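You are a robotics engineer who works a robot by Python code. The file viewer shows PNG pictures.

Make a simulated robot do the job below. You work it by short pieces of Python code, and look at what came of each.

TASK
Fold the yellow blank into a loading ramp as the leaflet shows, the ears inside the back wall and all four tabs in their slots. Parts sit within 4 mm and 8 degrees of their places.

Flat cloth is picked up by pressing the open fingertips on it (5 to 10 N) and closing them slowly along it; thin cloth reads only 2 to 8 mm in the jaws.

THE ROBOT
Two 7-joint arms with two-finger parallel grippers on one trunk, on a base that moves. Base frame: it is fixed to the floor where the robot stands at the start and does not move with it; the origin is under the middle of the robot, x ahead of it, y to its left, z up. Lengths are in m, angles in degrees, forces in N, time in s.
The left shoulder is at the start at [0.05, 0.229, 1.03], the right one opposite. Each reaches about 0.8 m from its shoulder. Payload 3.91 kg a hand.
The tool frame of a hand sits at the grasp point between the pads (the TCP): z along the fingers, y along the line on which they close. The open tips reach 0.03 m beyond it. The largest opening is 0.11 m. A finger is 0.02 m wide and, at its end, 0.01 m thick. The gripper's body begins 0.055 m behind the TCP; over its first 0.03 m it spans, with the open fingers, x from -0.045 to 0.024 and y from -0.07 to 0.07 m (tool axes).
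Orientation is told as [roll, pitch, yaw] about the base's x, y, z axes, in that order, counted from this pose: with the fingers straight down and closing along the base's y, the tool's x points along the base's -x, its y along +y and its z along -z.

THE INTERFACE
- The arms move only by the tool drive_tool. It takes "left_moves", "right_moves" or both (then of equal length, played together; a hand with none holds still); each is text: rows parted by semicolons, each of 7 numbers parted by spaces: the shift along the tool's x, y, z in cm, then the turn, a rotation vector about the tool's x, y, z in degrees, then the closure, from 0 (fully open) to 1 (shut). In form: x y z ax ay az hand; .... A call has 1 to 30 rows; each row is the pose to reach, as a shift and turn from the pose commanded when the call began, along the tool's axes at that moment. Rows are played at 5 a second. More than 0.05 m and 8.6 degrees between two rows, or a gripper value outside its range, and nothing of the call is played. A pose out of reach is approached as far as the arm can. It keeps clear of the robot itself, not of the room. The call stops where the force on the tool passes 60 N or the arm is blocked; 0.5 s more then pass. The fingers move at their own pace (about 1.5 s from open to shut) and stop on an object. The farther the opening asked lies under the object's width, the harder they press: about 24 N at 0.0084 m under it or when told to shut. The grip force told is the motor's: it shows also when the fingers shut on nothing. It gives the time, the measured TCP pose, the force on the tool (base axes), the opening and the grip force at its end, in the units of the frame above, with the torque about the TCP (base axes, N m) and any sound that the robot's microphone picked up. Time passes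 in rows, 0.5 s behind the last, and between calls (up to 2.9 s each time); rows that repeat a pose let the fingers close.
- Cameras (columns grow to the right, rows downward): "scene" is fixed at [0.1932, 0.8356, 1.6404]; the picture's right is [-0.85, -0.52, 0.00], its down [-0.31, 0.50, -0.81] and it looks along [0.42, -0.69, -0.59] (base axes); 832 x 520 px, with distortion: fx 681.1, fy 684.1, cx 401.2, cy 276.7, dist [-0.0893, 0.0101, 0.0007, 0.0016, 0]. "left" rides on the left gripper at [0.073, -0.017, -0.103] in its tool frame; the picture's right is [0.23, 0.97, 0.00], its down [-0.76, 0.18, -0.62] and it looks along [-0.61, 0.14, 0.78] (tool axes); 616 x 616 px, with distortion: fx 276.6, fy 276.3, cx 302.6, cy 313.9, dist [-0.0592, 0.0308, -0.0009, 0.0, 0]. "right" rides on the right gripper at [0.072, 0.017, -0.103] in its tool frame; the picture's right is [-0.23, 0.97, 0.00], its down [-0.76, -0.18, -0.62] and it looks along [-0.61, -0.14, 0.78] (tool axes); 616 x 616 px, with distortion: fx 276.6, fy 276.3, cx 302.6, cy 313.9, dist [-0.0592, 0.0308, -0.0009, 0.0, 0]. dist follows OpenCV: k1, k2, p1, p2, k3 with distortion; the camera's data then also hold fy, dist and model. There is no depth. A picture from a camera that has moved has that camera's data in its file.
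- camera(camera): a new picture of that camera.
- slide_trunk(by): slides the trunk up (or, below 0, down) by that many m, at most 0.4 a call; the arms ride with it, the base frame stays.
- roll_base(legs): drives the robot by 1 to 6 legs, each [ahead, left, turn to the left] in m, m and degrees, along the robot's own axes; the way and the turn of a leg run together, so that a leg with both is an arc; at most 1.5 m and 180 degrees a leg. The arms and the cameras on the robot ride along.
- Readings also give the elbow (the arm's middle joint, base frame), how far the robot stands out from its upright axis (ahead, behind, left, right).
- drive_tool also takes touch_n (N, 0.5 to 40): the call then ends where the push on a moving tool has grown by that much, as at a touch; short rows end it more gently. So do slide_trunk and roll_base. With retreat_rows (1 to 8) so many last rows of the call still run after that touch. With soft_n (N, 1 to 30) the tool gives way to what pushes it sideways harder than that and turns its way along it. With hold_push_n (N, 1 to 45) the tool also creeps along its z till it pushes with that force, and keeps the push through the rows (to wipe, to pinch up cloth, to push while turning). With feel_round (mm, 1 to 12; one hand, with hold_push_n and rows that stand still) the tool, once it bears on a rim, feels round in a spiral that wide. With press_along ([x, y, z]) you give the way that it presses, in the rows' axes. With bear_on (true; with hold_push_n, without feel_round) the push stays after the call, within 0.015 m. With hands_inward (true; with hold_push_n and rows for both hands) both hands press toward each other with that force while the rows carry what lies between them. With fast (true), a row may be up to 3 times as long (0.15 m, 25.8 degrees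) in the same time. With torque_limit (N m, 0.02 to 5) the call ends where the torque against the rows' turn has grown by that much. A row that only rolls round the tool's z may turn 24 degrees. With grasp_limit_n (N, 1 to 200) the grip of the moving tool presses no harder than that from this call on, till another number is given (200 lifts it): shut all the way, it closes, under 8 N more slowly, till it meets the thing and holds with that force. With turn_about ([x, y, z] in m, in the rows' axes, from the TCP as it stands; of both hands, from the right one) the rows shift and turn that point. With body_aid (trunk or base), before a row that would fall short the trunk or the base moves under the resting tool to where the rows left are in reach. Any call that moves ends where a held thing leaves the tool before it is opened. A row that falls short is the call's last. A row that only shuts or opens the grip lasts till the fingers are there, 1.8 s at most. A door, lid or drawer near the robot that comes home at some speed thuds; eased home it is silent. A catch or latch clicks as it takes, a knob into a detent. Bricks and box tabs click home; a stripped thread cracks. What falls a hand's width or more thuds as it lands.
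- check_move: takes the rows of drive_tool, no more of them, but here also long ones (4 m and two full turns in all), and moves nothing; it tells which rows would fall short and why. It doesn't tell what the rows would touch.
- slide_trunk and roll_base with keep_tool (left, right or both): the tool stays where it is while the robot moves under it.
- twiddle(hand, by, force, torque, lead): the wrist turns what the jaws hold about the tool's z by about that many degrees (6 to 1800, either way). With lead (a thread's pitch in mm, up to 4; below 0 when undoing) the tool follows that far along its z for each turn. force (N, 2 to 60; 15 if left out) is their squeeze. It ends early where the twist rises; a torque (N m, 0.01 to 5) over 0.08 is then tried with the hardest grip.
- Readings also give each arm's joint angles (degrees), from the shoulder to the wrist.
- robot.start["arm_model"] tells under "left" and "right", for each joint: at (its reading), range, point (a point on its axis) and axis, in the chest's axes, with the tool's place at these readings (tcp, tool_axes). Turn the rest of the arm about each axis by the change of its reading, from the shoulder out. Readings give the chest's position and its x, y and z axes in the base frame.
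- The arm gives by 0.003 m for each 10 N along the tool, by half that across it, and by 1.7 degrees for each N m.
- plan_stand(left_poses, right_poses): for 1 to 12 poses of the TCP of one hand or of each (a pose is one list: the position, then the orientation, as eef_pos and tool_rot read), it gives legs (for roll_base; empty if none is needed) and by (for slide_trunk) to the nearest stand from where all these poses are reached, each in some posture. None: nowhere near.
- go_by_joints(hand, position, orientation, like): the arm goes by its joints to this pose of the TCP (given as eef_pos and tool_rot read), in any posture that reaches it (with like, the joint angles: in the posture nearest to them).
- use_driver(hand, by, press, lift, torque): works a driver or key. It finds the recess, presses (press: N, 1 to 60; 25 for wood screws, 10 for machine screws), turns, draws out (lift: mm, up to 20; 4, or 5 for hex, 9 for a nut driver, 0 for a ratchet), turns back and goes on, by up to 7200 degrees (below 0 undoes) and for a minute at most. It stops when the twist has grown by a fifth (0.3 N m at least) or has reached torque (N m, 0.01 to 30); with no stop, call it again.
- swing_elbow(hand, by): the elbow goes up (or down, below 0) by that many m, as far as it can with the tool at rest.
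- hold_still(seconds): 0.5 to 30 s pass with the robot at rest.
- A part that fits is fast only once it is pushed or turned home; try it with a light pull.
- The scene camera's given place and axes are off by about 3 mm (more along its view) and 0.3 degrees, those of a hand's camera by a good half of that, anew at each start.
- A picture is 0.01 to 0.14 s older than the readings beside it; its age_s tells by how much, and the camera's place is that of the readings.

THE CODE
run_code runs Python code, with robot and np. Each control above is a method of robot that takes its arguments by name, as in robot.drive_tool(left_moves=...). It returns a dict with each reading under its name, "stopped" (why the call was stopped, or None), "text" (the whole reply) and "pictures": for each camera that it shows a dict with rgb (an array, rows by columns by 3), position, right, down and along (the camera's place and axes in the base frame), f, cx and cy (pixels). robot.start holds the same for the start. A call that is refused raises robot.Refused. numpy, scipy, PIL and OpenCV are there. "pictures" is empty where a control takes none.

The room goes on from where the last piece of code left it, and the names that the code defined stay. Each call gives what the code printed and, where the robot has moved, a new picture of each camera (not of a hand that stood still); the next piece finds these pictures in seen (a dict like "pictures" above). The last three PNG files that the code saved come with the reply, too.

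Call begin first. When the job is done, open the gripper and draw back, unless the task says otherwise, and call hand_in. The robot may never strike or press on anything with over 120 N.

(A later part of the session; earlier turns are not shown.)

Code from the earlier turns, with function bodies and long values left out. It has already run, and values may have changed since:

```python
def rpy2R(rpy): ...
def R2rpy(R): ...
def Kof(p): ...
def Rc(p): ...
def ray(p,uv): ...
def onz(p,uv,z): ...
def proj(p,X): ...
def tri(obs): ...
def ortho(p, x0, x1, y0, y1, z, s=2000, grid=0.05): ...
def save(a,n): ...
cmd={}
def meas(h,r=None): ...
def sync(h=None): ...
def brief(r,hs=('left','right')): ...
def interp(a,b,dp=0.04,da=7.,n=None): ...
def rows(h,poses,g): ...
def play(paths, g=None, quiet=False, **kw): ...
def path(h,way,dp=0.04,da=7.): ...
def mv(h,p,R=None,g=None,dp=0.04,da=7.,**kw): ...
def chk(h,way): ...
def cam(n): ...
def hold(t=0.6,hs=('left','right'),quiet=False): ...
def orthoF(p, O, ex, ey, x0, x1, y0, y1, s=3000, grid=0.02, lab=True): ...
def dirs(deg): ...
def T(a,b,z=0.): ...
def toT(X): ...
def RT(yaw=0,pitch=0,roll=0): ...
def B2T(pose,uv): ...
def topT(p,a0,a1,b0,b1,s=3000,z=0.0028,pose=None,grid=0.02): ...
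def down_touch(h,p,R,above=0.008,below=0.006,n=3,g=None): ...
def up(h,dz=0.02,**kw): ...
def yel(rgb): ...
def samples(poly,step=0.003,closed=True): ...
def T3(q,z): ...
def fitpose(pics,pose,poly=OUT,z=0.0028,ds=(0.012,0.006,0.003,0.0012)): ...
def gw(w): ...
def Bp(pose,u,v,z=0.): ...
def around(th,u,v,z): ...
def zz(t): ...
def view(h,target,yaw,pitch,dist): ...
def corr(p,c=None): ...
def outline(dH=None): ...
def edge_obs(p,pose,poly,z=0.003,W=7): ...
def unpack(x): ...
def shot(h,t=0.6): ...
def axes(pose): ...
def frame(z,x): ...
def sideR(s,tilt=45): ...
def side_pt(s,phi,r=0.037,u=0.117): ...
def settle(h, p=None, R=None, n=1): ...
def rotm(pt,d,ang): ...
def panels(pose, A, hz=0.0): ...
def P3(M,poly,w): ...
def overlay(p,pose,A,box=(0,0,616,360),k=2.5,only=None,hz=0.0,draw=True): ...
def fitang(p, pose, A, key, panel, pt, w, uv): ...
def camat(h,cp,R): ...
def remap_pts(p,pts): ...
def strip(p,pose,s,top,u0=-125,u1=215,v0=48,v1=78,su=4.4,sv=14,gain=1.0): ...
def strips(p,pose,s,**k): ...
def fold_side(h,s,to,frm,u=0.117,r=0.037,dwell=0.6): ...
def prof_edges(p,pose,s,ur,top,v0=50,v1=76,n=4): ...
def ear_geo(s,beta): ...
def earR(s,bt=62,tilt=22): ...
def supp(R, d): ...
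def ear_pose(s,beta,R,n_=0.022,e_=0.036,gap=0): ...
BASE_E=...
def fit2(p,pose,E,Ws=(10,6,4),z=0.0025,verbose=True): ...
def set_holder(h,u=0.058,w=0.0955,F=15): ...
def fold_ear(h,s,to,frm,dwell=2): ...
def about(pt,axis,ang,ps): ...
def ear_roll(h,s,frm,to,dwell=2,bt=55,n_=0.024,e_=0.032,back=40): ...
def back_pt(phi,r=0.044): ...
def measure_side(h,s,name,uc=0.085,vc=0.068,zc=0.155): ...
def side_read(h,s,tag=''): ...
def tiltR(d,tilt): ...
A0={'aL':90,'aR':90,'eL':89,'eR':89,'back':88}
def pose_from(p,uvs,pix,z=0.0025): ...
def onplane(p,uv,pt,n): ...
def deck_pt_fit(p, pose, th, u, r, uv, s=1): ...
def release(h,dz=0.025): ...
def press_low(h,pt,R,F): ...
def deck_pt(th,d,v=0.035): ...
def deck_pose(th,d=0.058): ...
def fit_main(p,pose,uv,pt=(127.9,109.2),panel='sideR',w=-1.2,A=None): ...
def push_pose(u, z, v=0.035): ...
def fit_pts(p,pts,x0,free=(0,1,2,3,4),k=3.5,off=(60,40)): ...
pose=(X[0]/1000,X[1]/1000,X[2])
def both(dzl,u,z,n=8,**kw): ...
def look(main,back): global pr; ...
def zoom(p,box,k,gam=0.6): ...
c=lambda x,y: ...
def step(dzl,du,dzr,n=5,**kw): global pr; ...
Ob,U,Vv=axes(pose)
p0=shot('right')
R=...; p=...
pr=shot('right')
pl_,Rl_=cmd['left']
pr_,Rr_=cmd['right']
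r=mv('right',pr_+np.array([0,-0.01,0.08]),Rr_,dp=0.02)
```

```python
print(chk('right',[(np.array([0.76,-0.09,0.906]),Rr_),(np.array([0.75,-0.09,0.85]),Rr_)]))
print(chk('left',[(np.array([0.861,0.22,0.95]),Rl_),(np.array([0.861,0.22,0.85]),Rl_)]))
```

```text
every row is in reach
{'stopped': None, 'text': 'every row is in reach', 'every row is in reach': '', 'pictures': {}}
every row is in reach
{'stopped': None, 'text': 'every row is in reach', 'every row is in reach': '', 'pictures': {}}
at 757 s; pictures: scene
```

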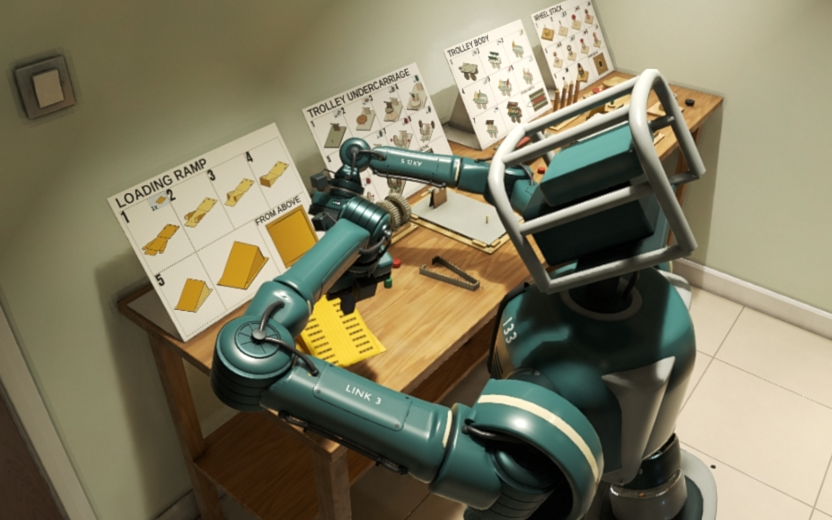

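```python
mv('right',np.array([0.76,-0.09,0.906]),Rr_,dp=0.025)
mv('right',np.array([0.75,-0.09,0.85]),Rr_,dp=0.015,touch_n=4)
mv('left',np.array([0.861,0.22,0.95]),Rl_,dp=0.025)
mv('left',np.array([0.861,0.22,0.85]),Rl_,dp=0.015,touch_n=4)
robot.hold_still(seconds=0.5)
pr=shot('right'); pl=shot('left')
save(zoom(pr,(200,0,520,220),5,0.7),'a.png'); save(zoom(pl,(380,100,616,420),4,0.6),'b.png')
```

```text
t 758.5 stopped: None
  right [0.7572, -0.0892, 0.9068] [0.3, 39.7, -82.8] F [0.2, -0.1, -0.2] T [-0.04, 0.01, -0.02] w 0.0002 gf 18.6
  >> right joints allow a turn about the tool's z of: [240.0, -110.0]
t 761.1 stopped: None
  right [0.7492, -0.089, 0.8503] [0.4, 39.8, -82.8] F [-0.3, 0.6, 0.0] T [0.01, 0.03, 0.02] w 0.0002 gf 19.5
  >> right joints allow a turn about the tool's z of: [240.0, -100.0]
t 763.6 stopped: None
  left [0.8602, 0.22, 0.9496] [0.1, 19.5, 153.3] F [0.7, -0.1, 0.5] T [0.0, 0.01, -0.03] w 0.0 gf 16.6
  >> left joints allow a turn about the tool's z of: [200.0, -140.0]
t 768.0 stopped: None
  left [0.8614, 0.2194, 0.8514] [0.1, 19.5, 153.4] F [0.1, -0.3, 0.4] T [0.02, -0.01, 0.02] w 0.0 gf 17.3
  >> left joints allow a turn about the tool's z of: [200.0, -140.0]
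at 770 s; pictures: scene, right, left, a.png, b.png
```

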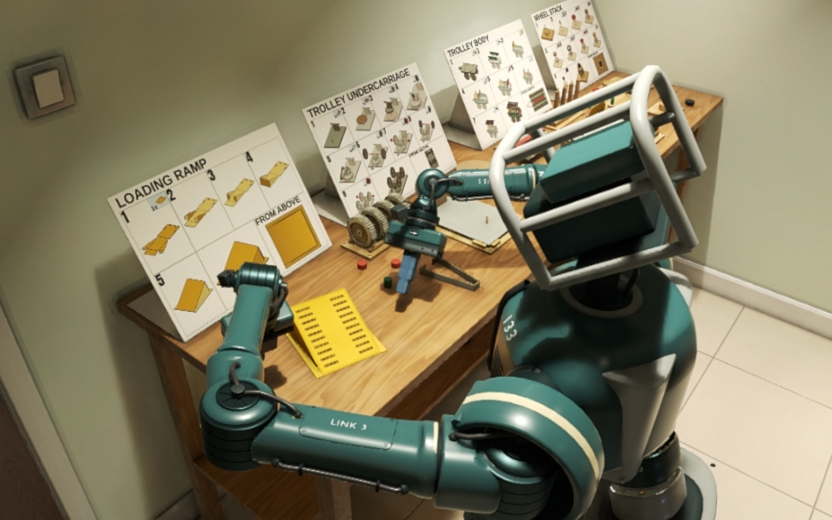

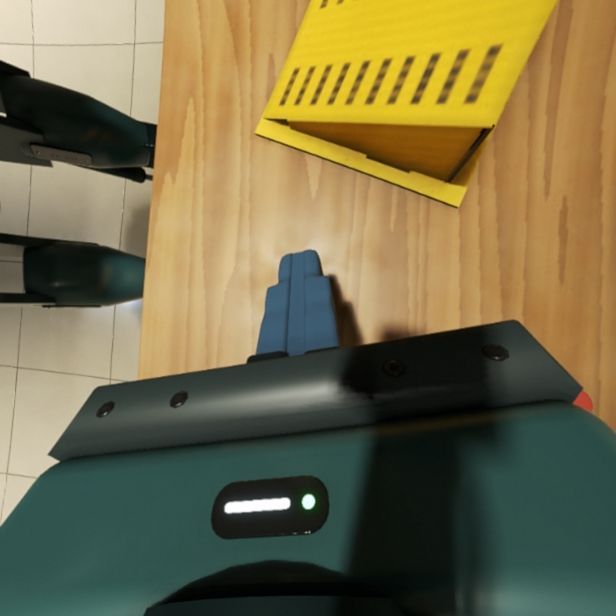

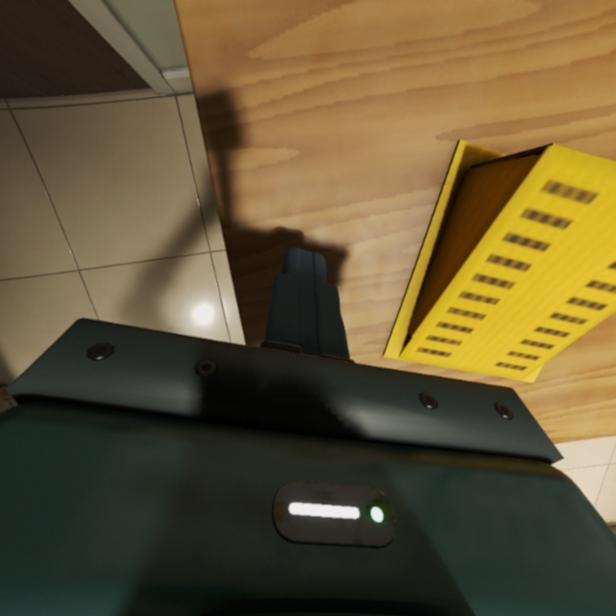

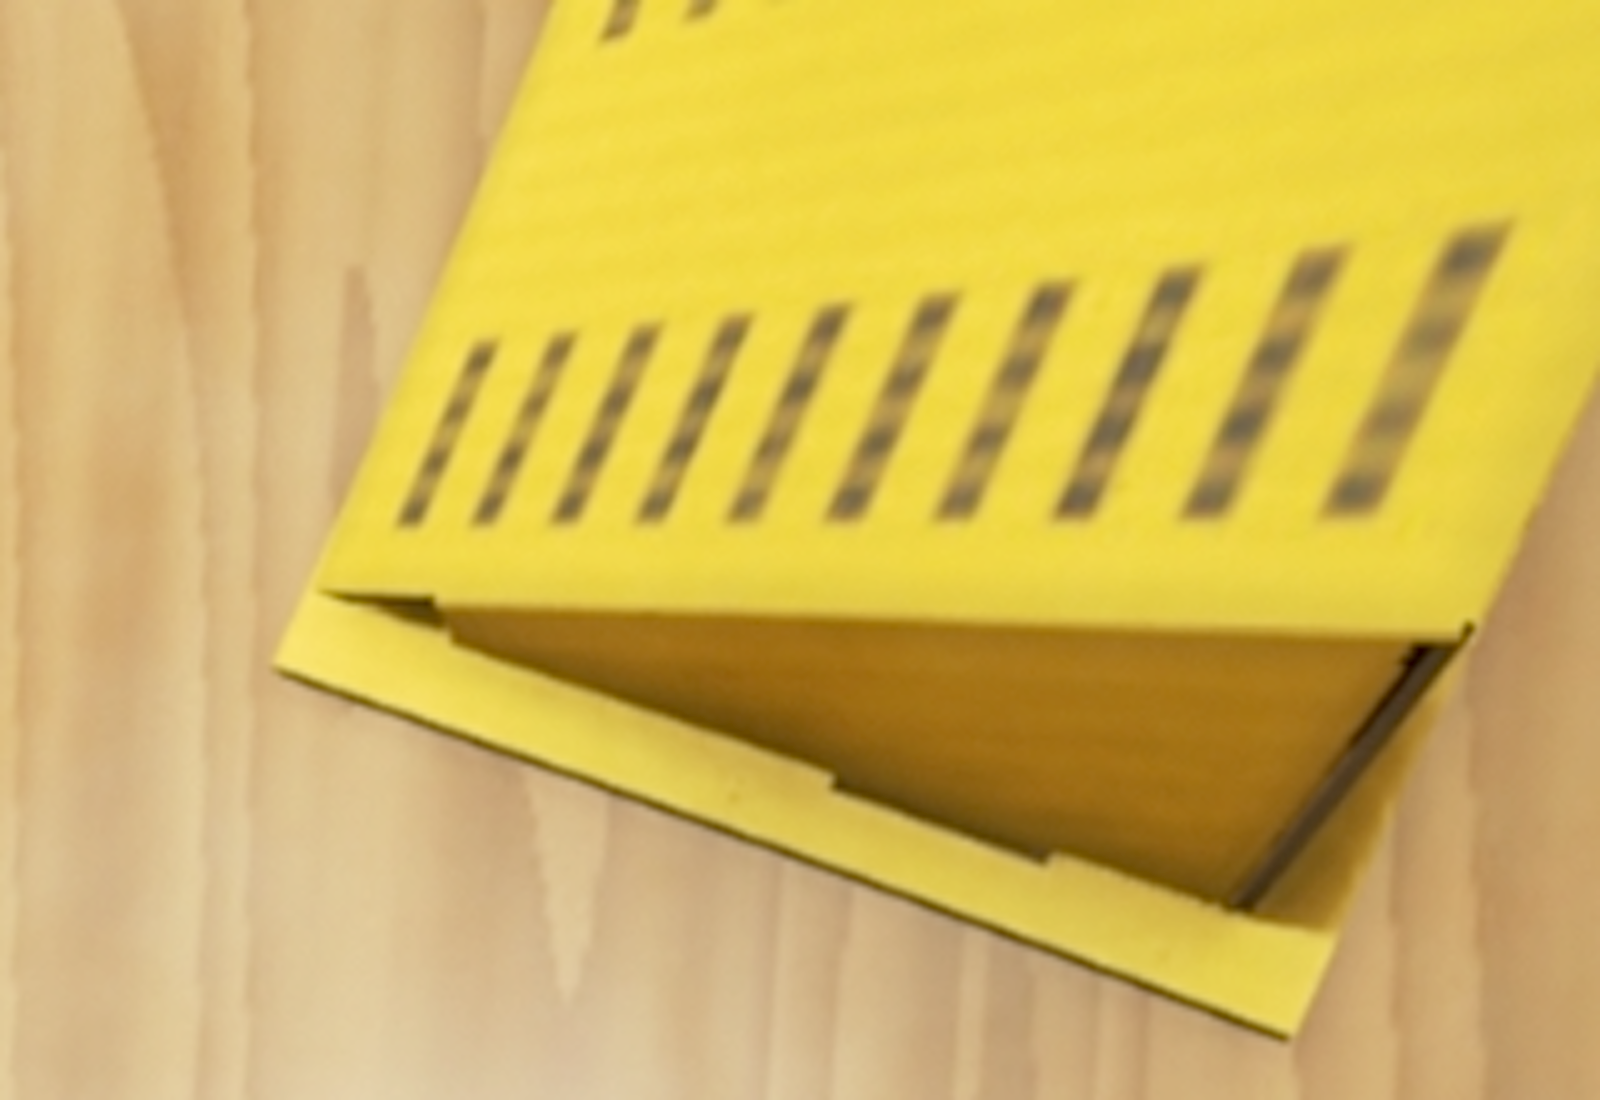

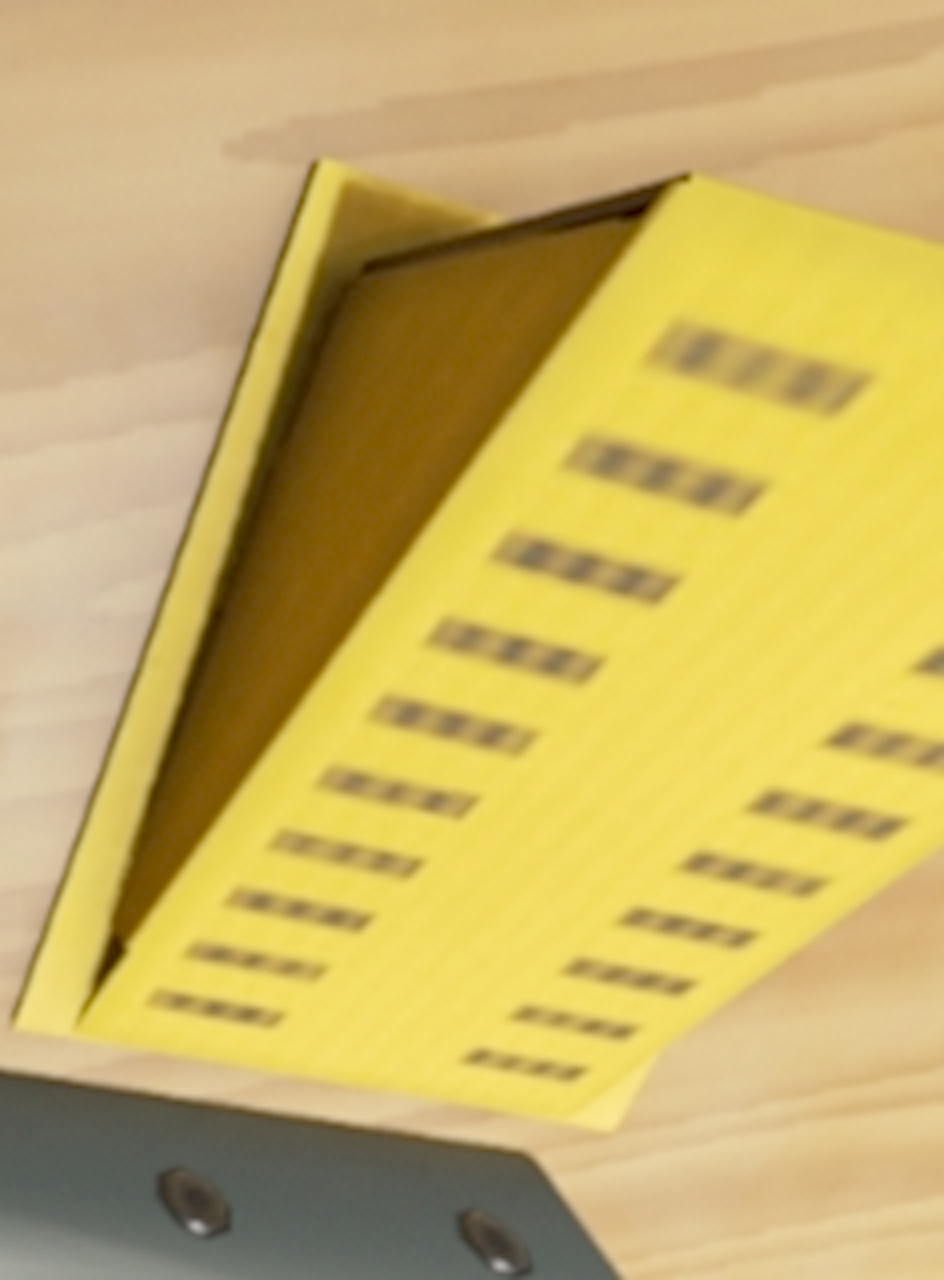

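```python
save(zoom(pl,(400,135,500,305),8,0.4),'a.png')
try:
    res=fit2(pl,pose,BASE_E); print(res)
except Exception as e: print('fit',e)
print(A0)
```

```text
fit [-74.32  62.81 159.56] 35 med 0.11
(np.float64(-0.07431999237875977), np.float64(0.06280770334598607), np.float64(159.55501587588245))
{'aL': 90, 'aR': 90, 'eL': 89, 'eR': 89, 'back': 88}
at 770 s; pictures: a.png
```

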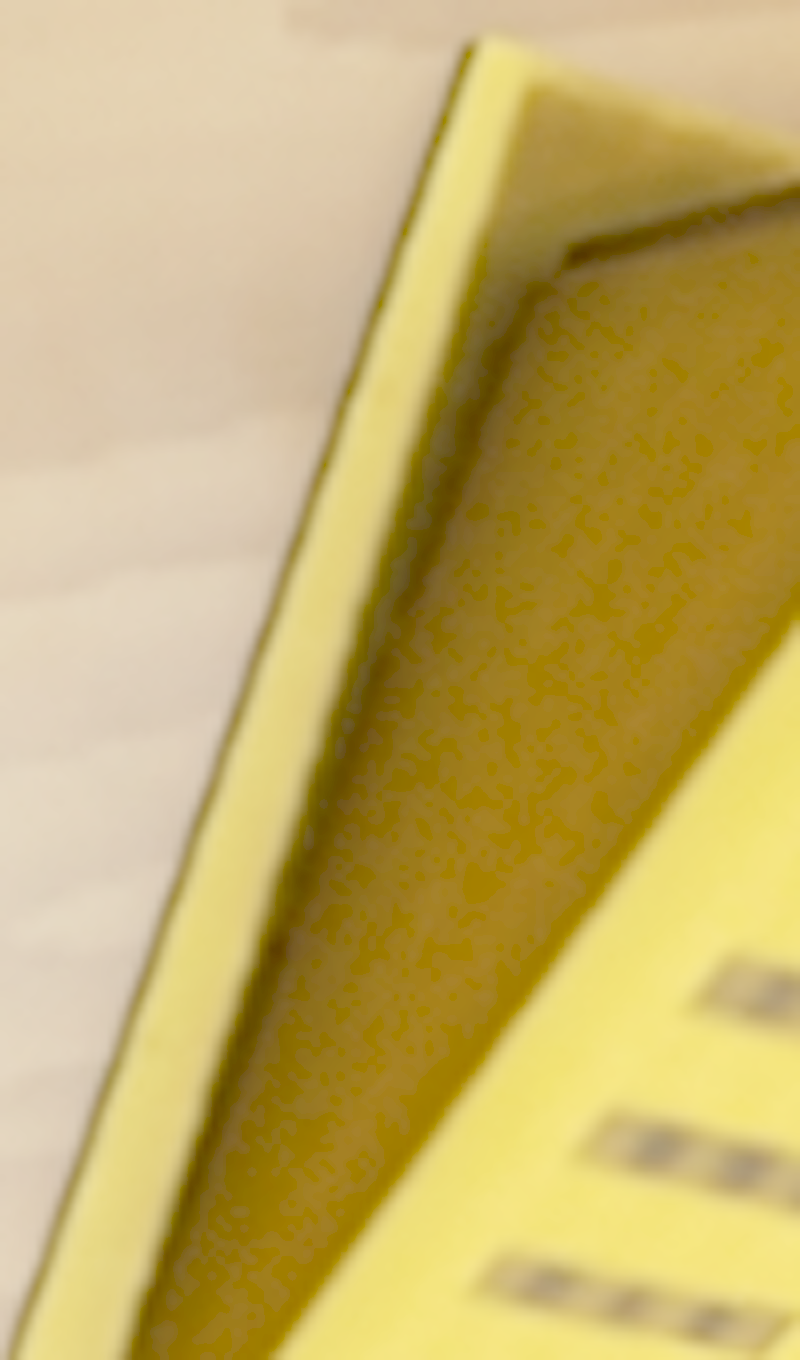

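```python
poseL=res
poseR=fit2(pr,poseL,BASE_E)
A=dict(A0,main=158.8,back=111)
o1=overlay(pl,poseL,A,box=(375,130,575,380),k=5,hz=1.3)
o2=overlay(pr,poseR,A,box=(240,90,520,220),k=6,hz=1.3)
print(type(o1))
save(o1,'a.png'); save(o2,'b.png')
```

```text
fit [-73.47  62.23 159.61] 42 med 0.13
<class 'numpy.ndarray'>
at 770 s; pictures: a.png, b.png
```

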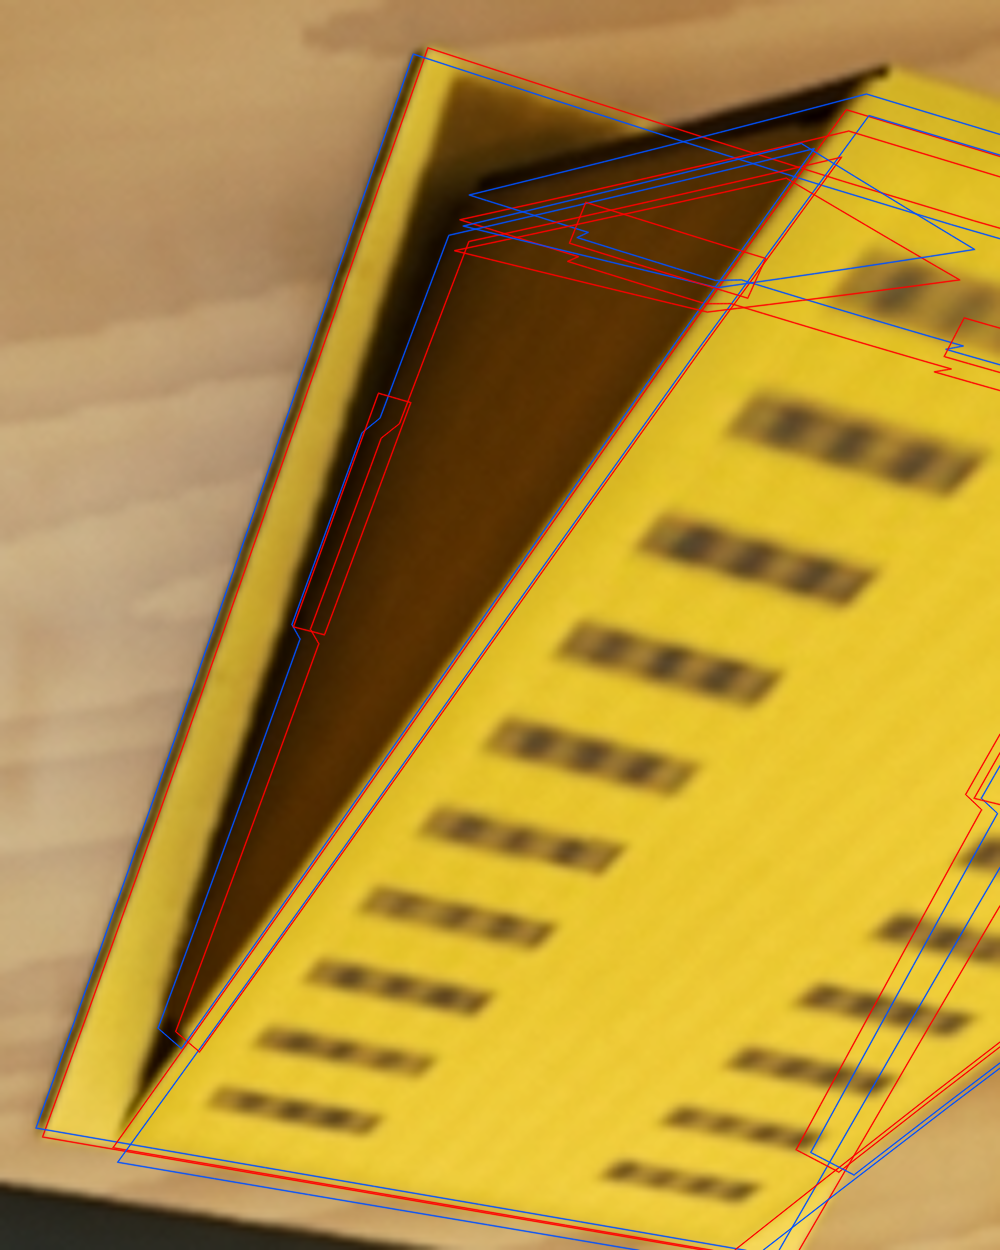

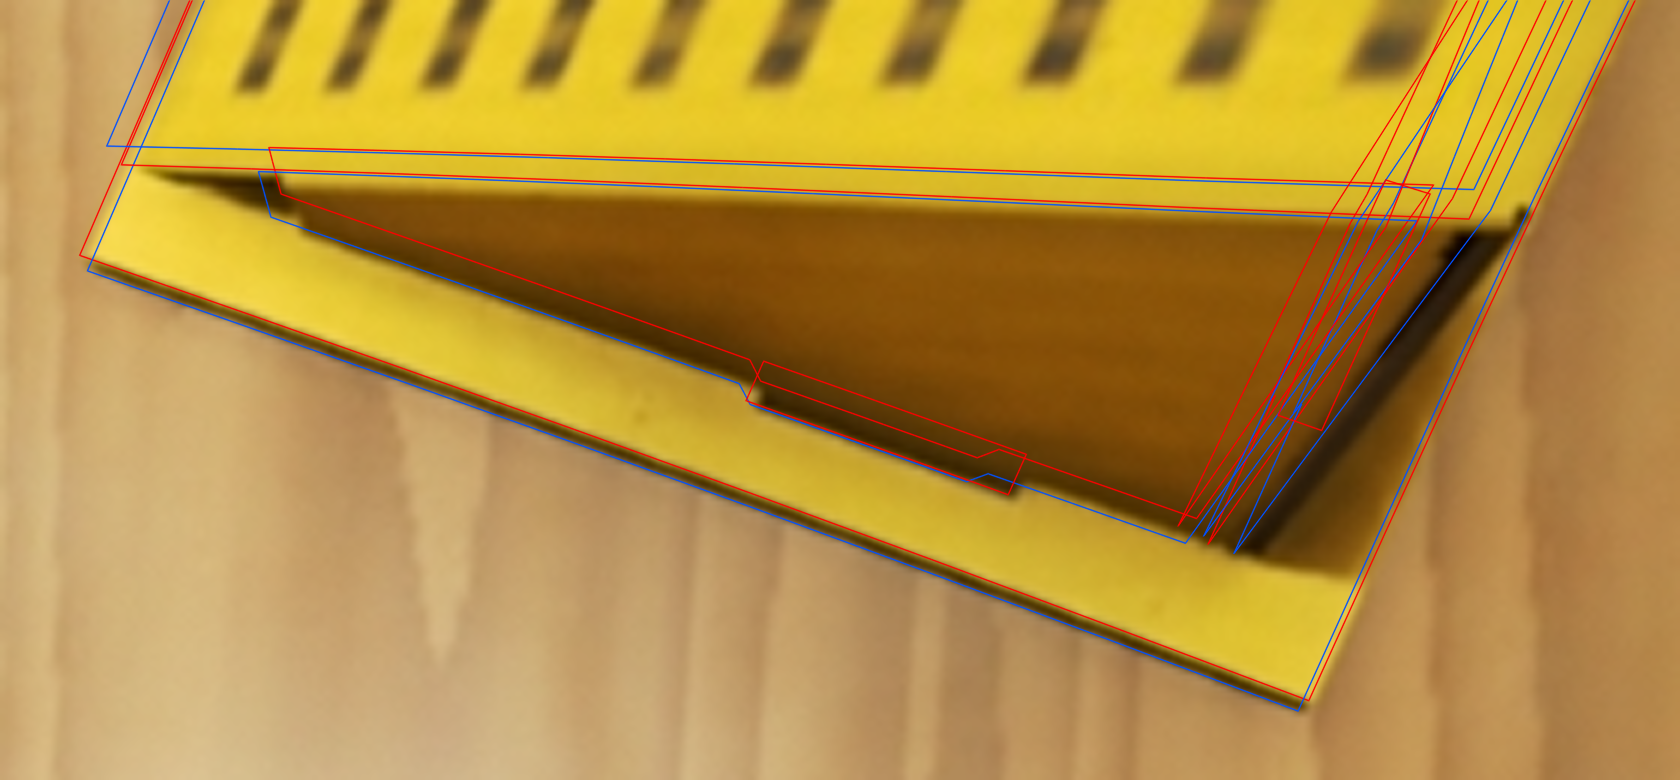

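```python
pose=poseR
Ob,U,Vv=axes(pose)
p=np.array([0.861,0.22,0.85])+Vv*0.04+np.array([0,0,-0.018])
mv('left',p,Rl_,dp=0.01,touch_n=2.5)
robot.hold_still(seconds=0.5)
pl=shot('left')
save(zoom(pl,(345,100,465,290),7,0.45),'a.png')
```

```text
t 771.9 stopped: None
  left [0.8416, 0.1839, 0.8342] [0.1, 19.5, 153.4] F [0.3, -0.2, 0.3] T [-0.01, 0.01, -0.01] w 0.0 gf 16.5
  >> left joints allow a turn about the tool's z of: [210.0, -130.0]
at 773 s; pictures: scene, left, a.png
```

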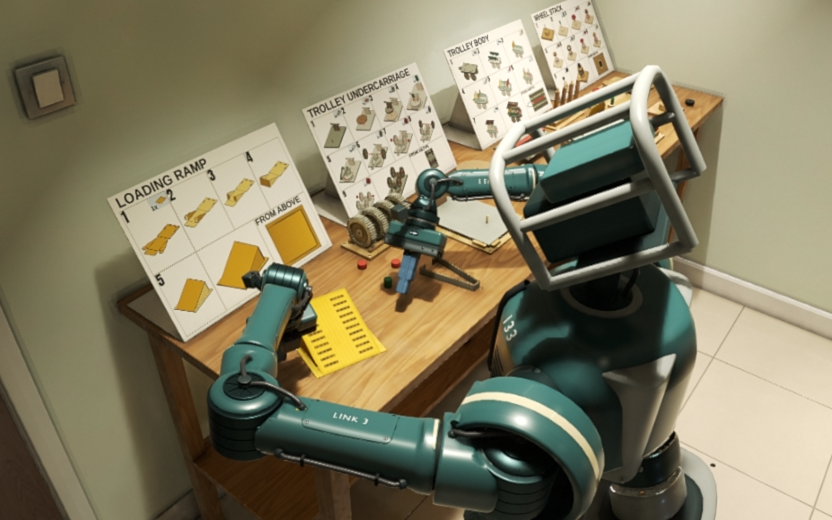

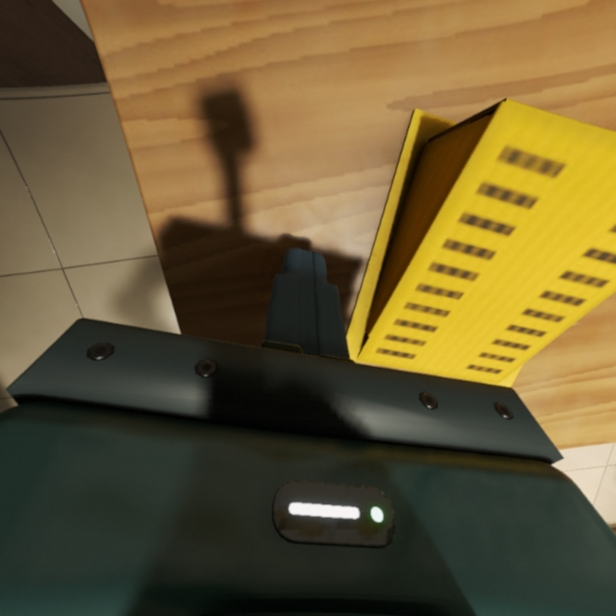

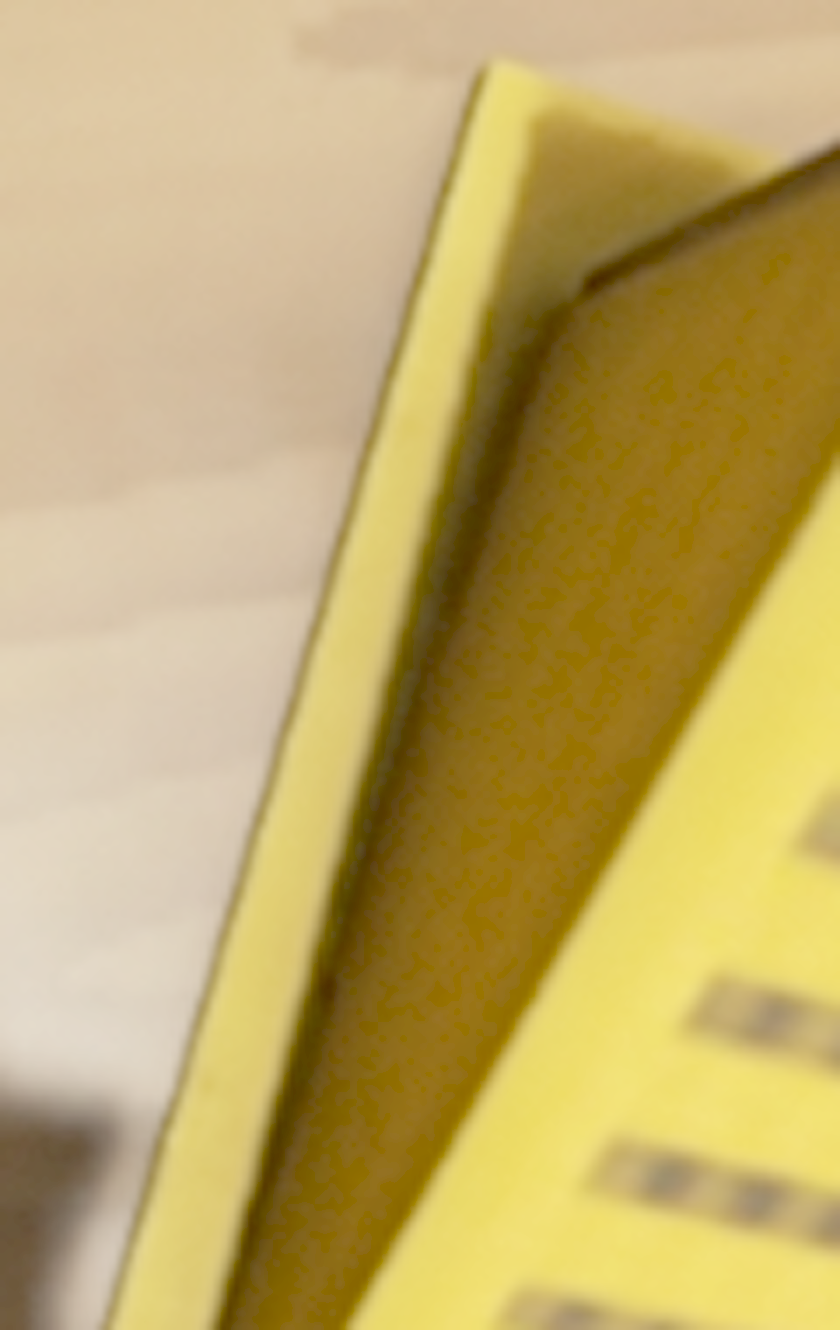

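```python
p,R=cmd['left']
mv('left',p+np.array([0.005,0.02,0.14]),R,dp=0.02)
p,R=cmd['right']
mv('right',p+np.array([0,0,0.13]),R,dp=0.02)
print(chk('left',[(np.array([0.70,0.30,1.0]),Rl_)])['text'], chk('right',[(np.array([0.70,-0.10,1.0]),Rr_)])['text'])
mv('left',np.array([0.70,0.30,1.0]),Rl_,dp=0.025)
mv('right',np.array([0.70,-0.10,1.0]),Rr_,dp=0.025)
r=robot.drive_tool(left_moves='0 0 0 0 0 0 0;0 0 0 0 0 0 0',right_moves='0 0 0 0 0 0 0;0 0 0 0 0 0 0')
r=robot.hold_still(seconds=10)
print(r['text'])
ps=robot.camera(camera='scene')['pictures']['scene']
p0=robot.start['pictures']['scene']
from PIL import Image
def crop(p): return np.array(Image.fromarray(p['rgb'][130:420,100:560]).resize((920,580),Image.LANCZOS))
save(np.vstack([crop(p0),crop(ps)]),'a.png')
```

```text
t 775.1 stopped: None
  left [0.8467, 0.2049, 0.9731] [0.2, 19.5, 153.4] F [0.0, -0.1, -0.5] T [0.01, -0.01, 0.02] w 0.0 gf 16.9
  >> left joints allow a turn about the tool's z of: [200.0, -140.0]
t 777.0 stopped: None
  right [0.7473, -0.0901, 0.9821] [0.4, 39.8, -82.8] F [-0.3, -0.3, -0.6] T [0.01, 0.0, -0.01] w 0.0002 gf 18.5
  >> right joints allow a turn about the tool's z of: [230.0, -120.0]
every row is in reach
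every row is in reach
every row is in reach every row is in reach
t 779.1 stopped: None
  left [0.7007, 0.2996, 0.9991] [0.1, 19.5, 153.3] F [0.9, -0.5, 0.3] T [-0.01, 0.04, 0.0] w 0.0 gf 17.0
  >> left joints allow a turn about the tool's z of: [210.0, -130.0]
t 780.1 stopped: None
  right [0.6971, -0.0996, 0.9999] [0.4, 39.7, -82.7] F [-0.3, 1.0, 0.4] T [0.0, -0.01, -0.01] w 0.0002 gf 18.9
  >> right joints allow a turn about the tool's z of: [230.0, -120.0]
time: 792.1
left_eef_pos: [0.7009, 0.2996, 0.9992]
left_tool_rot: [0.2, 19.5, 153.4]
left_wrist_force: [-0.1, 0.7, 0.1]
left_mean force: [0.09, 0.06, -0.01]
left_wrist_torque: [0.0, 0.0, -0.02]
left_width: 0.11
left_finger_force: 0.0
left_joint angles: [112.2, 49.5, -85.6, 119.5, -79.6, 86.5, 41.9]
left_elbow: [0.5224, 0.5976, 1.1132]
right_eef_pos: [0.6974, -0.0995, 0.9999]
right_tool_rot: [0.3, 39.9, -82.7]
right_wrist_force: [0.1, 0.0, -0.2]
right_mean force: [-0.03, -0.05, 0.04]
right_wrist_torque: [0.0, -0.03, -0.01]
right_width: 0.1098
right_finger_force: 0.0
right_joint angles: [89.2, 74.5, -67.1, 108.9, -49.9, 87.4, -52.5]
right_elbow: [0.4844, -0.3794, 1.0358]
trunk travel left (down, up): [-0.25, 0.253]
robot x, y, heading: [0.2994, 0.1317, 3.7]
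stands out: [0.467, 0.295, 0.512, 0.588]
chest position: [0.3016, 0.1315, 1.0296]
chest axes: [[0.9982, 0.0601, 0.0], [-0.0601, 0.9982, 0.0], [0.0, 0.0, 1.0]]
at 792 s; pictures: scene, right, left, a.png
```

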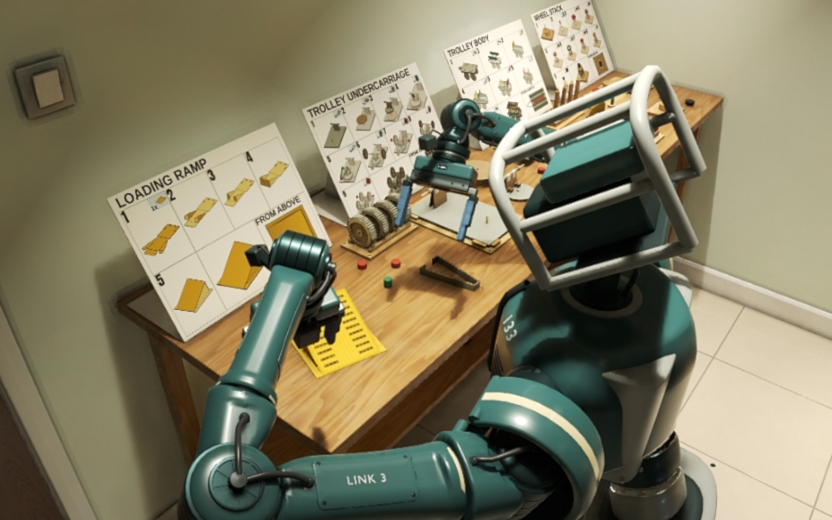

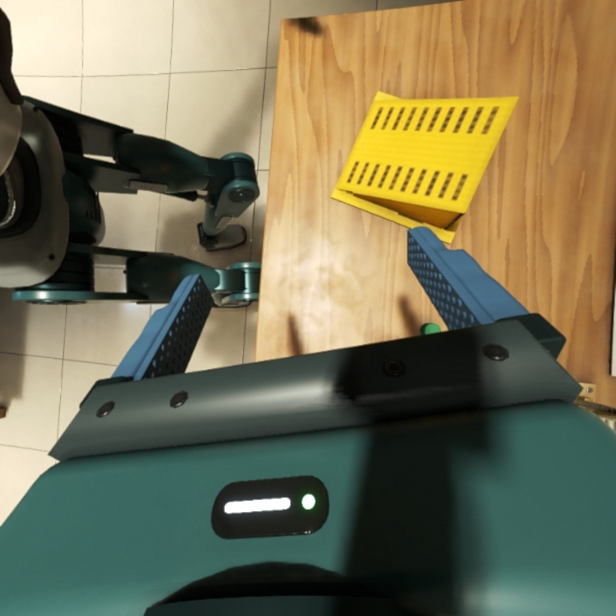

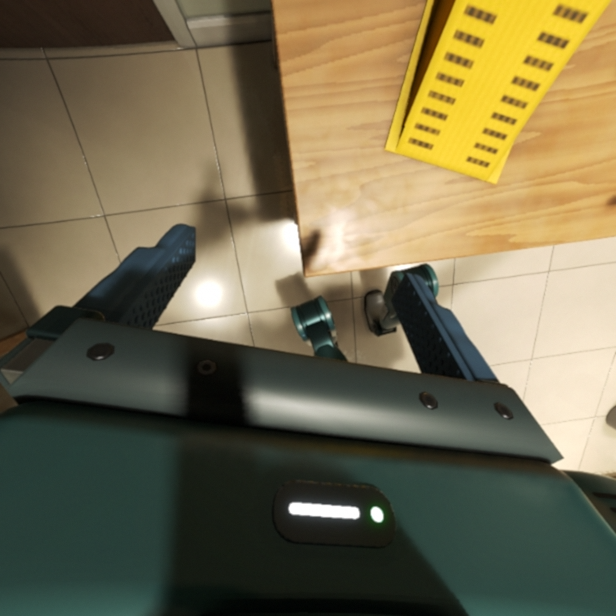

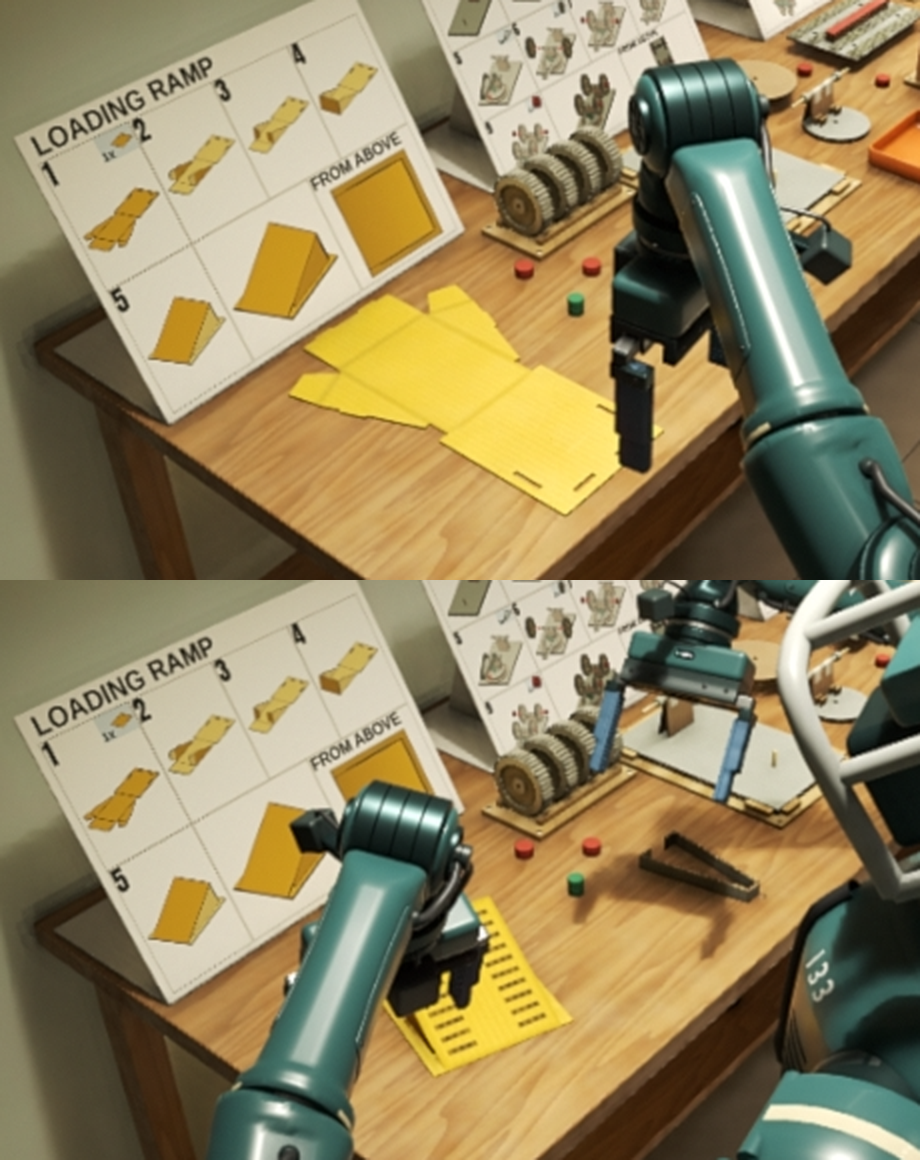

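Request:
hand_in()

```text
Handed in.
```

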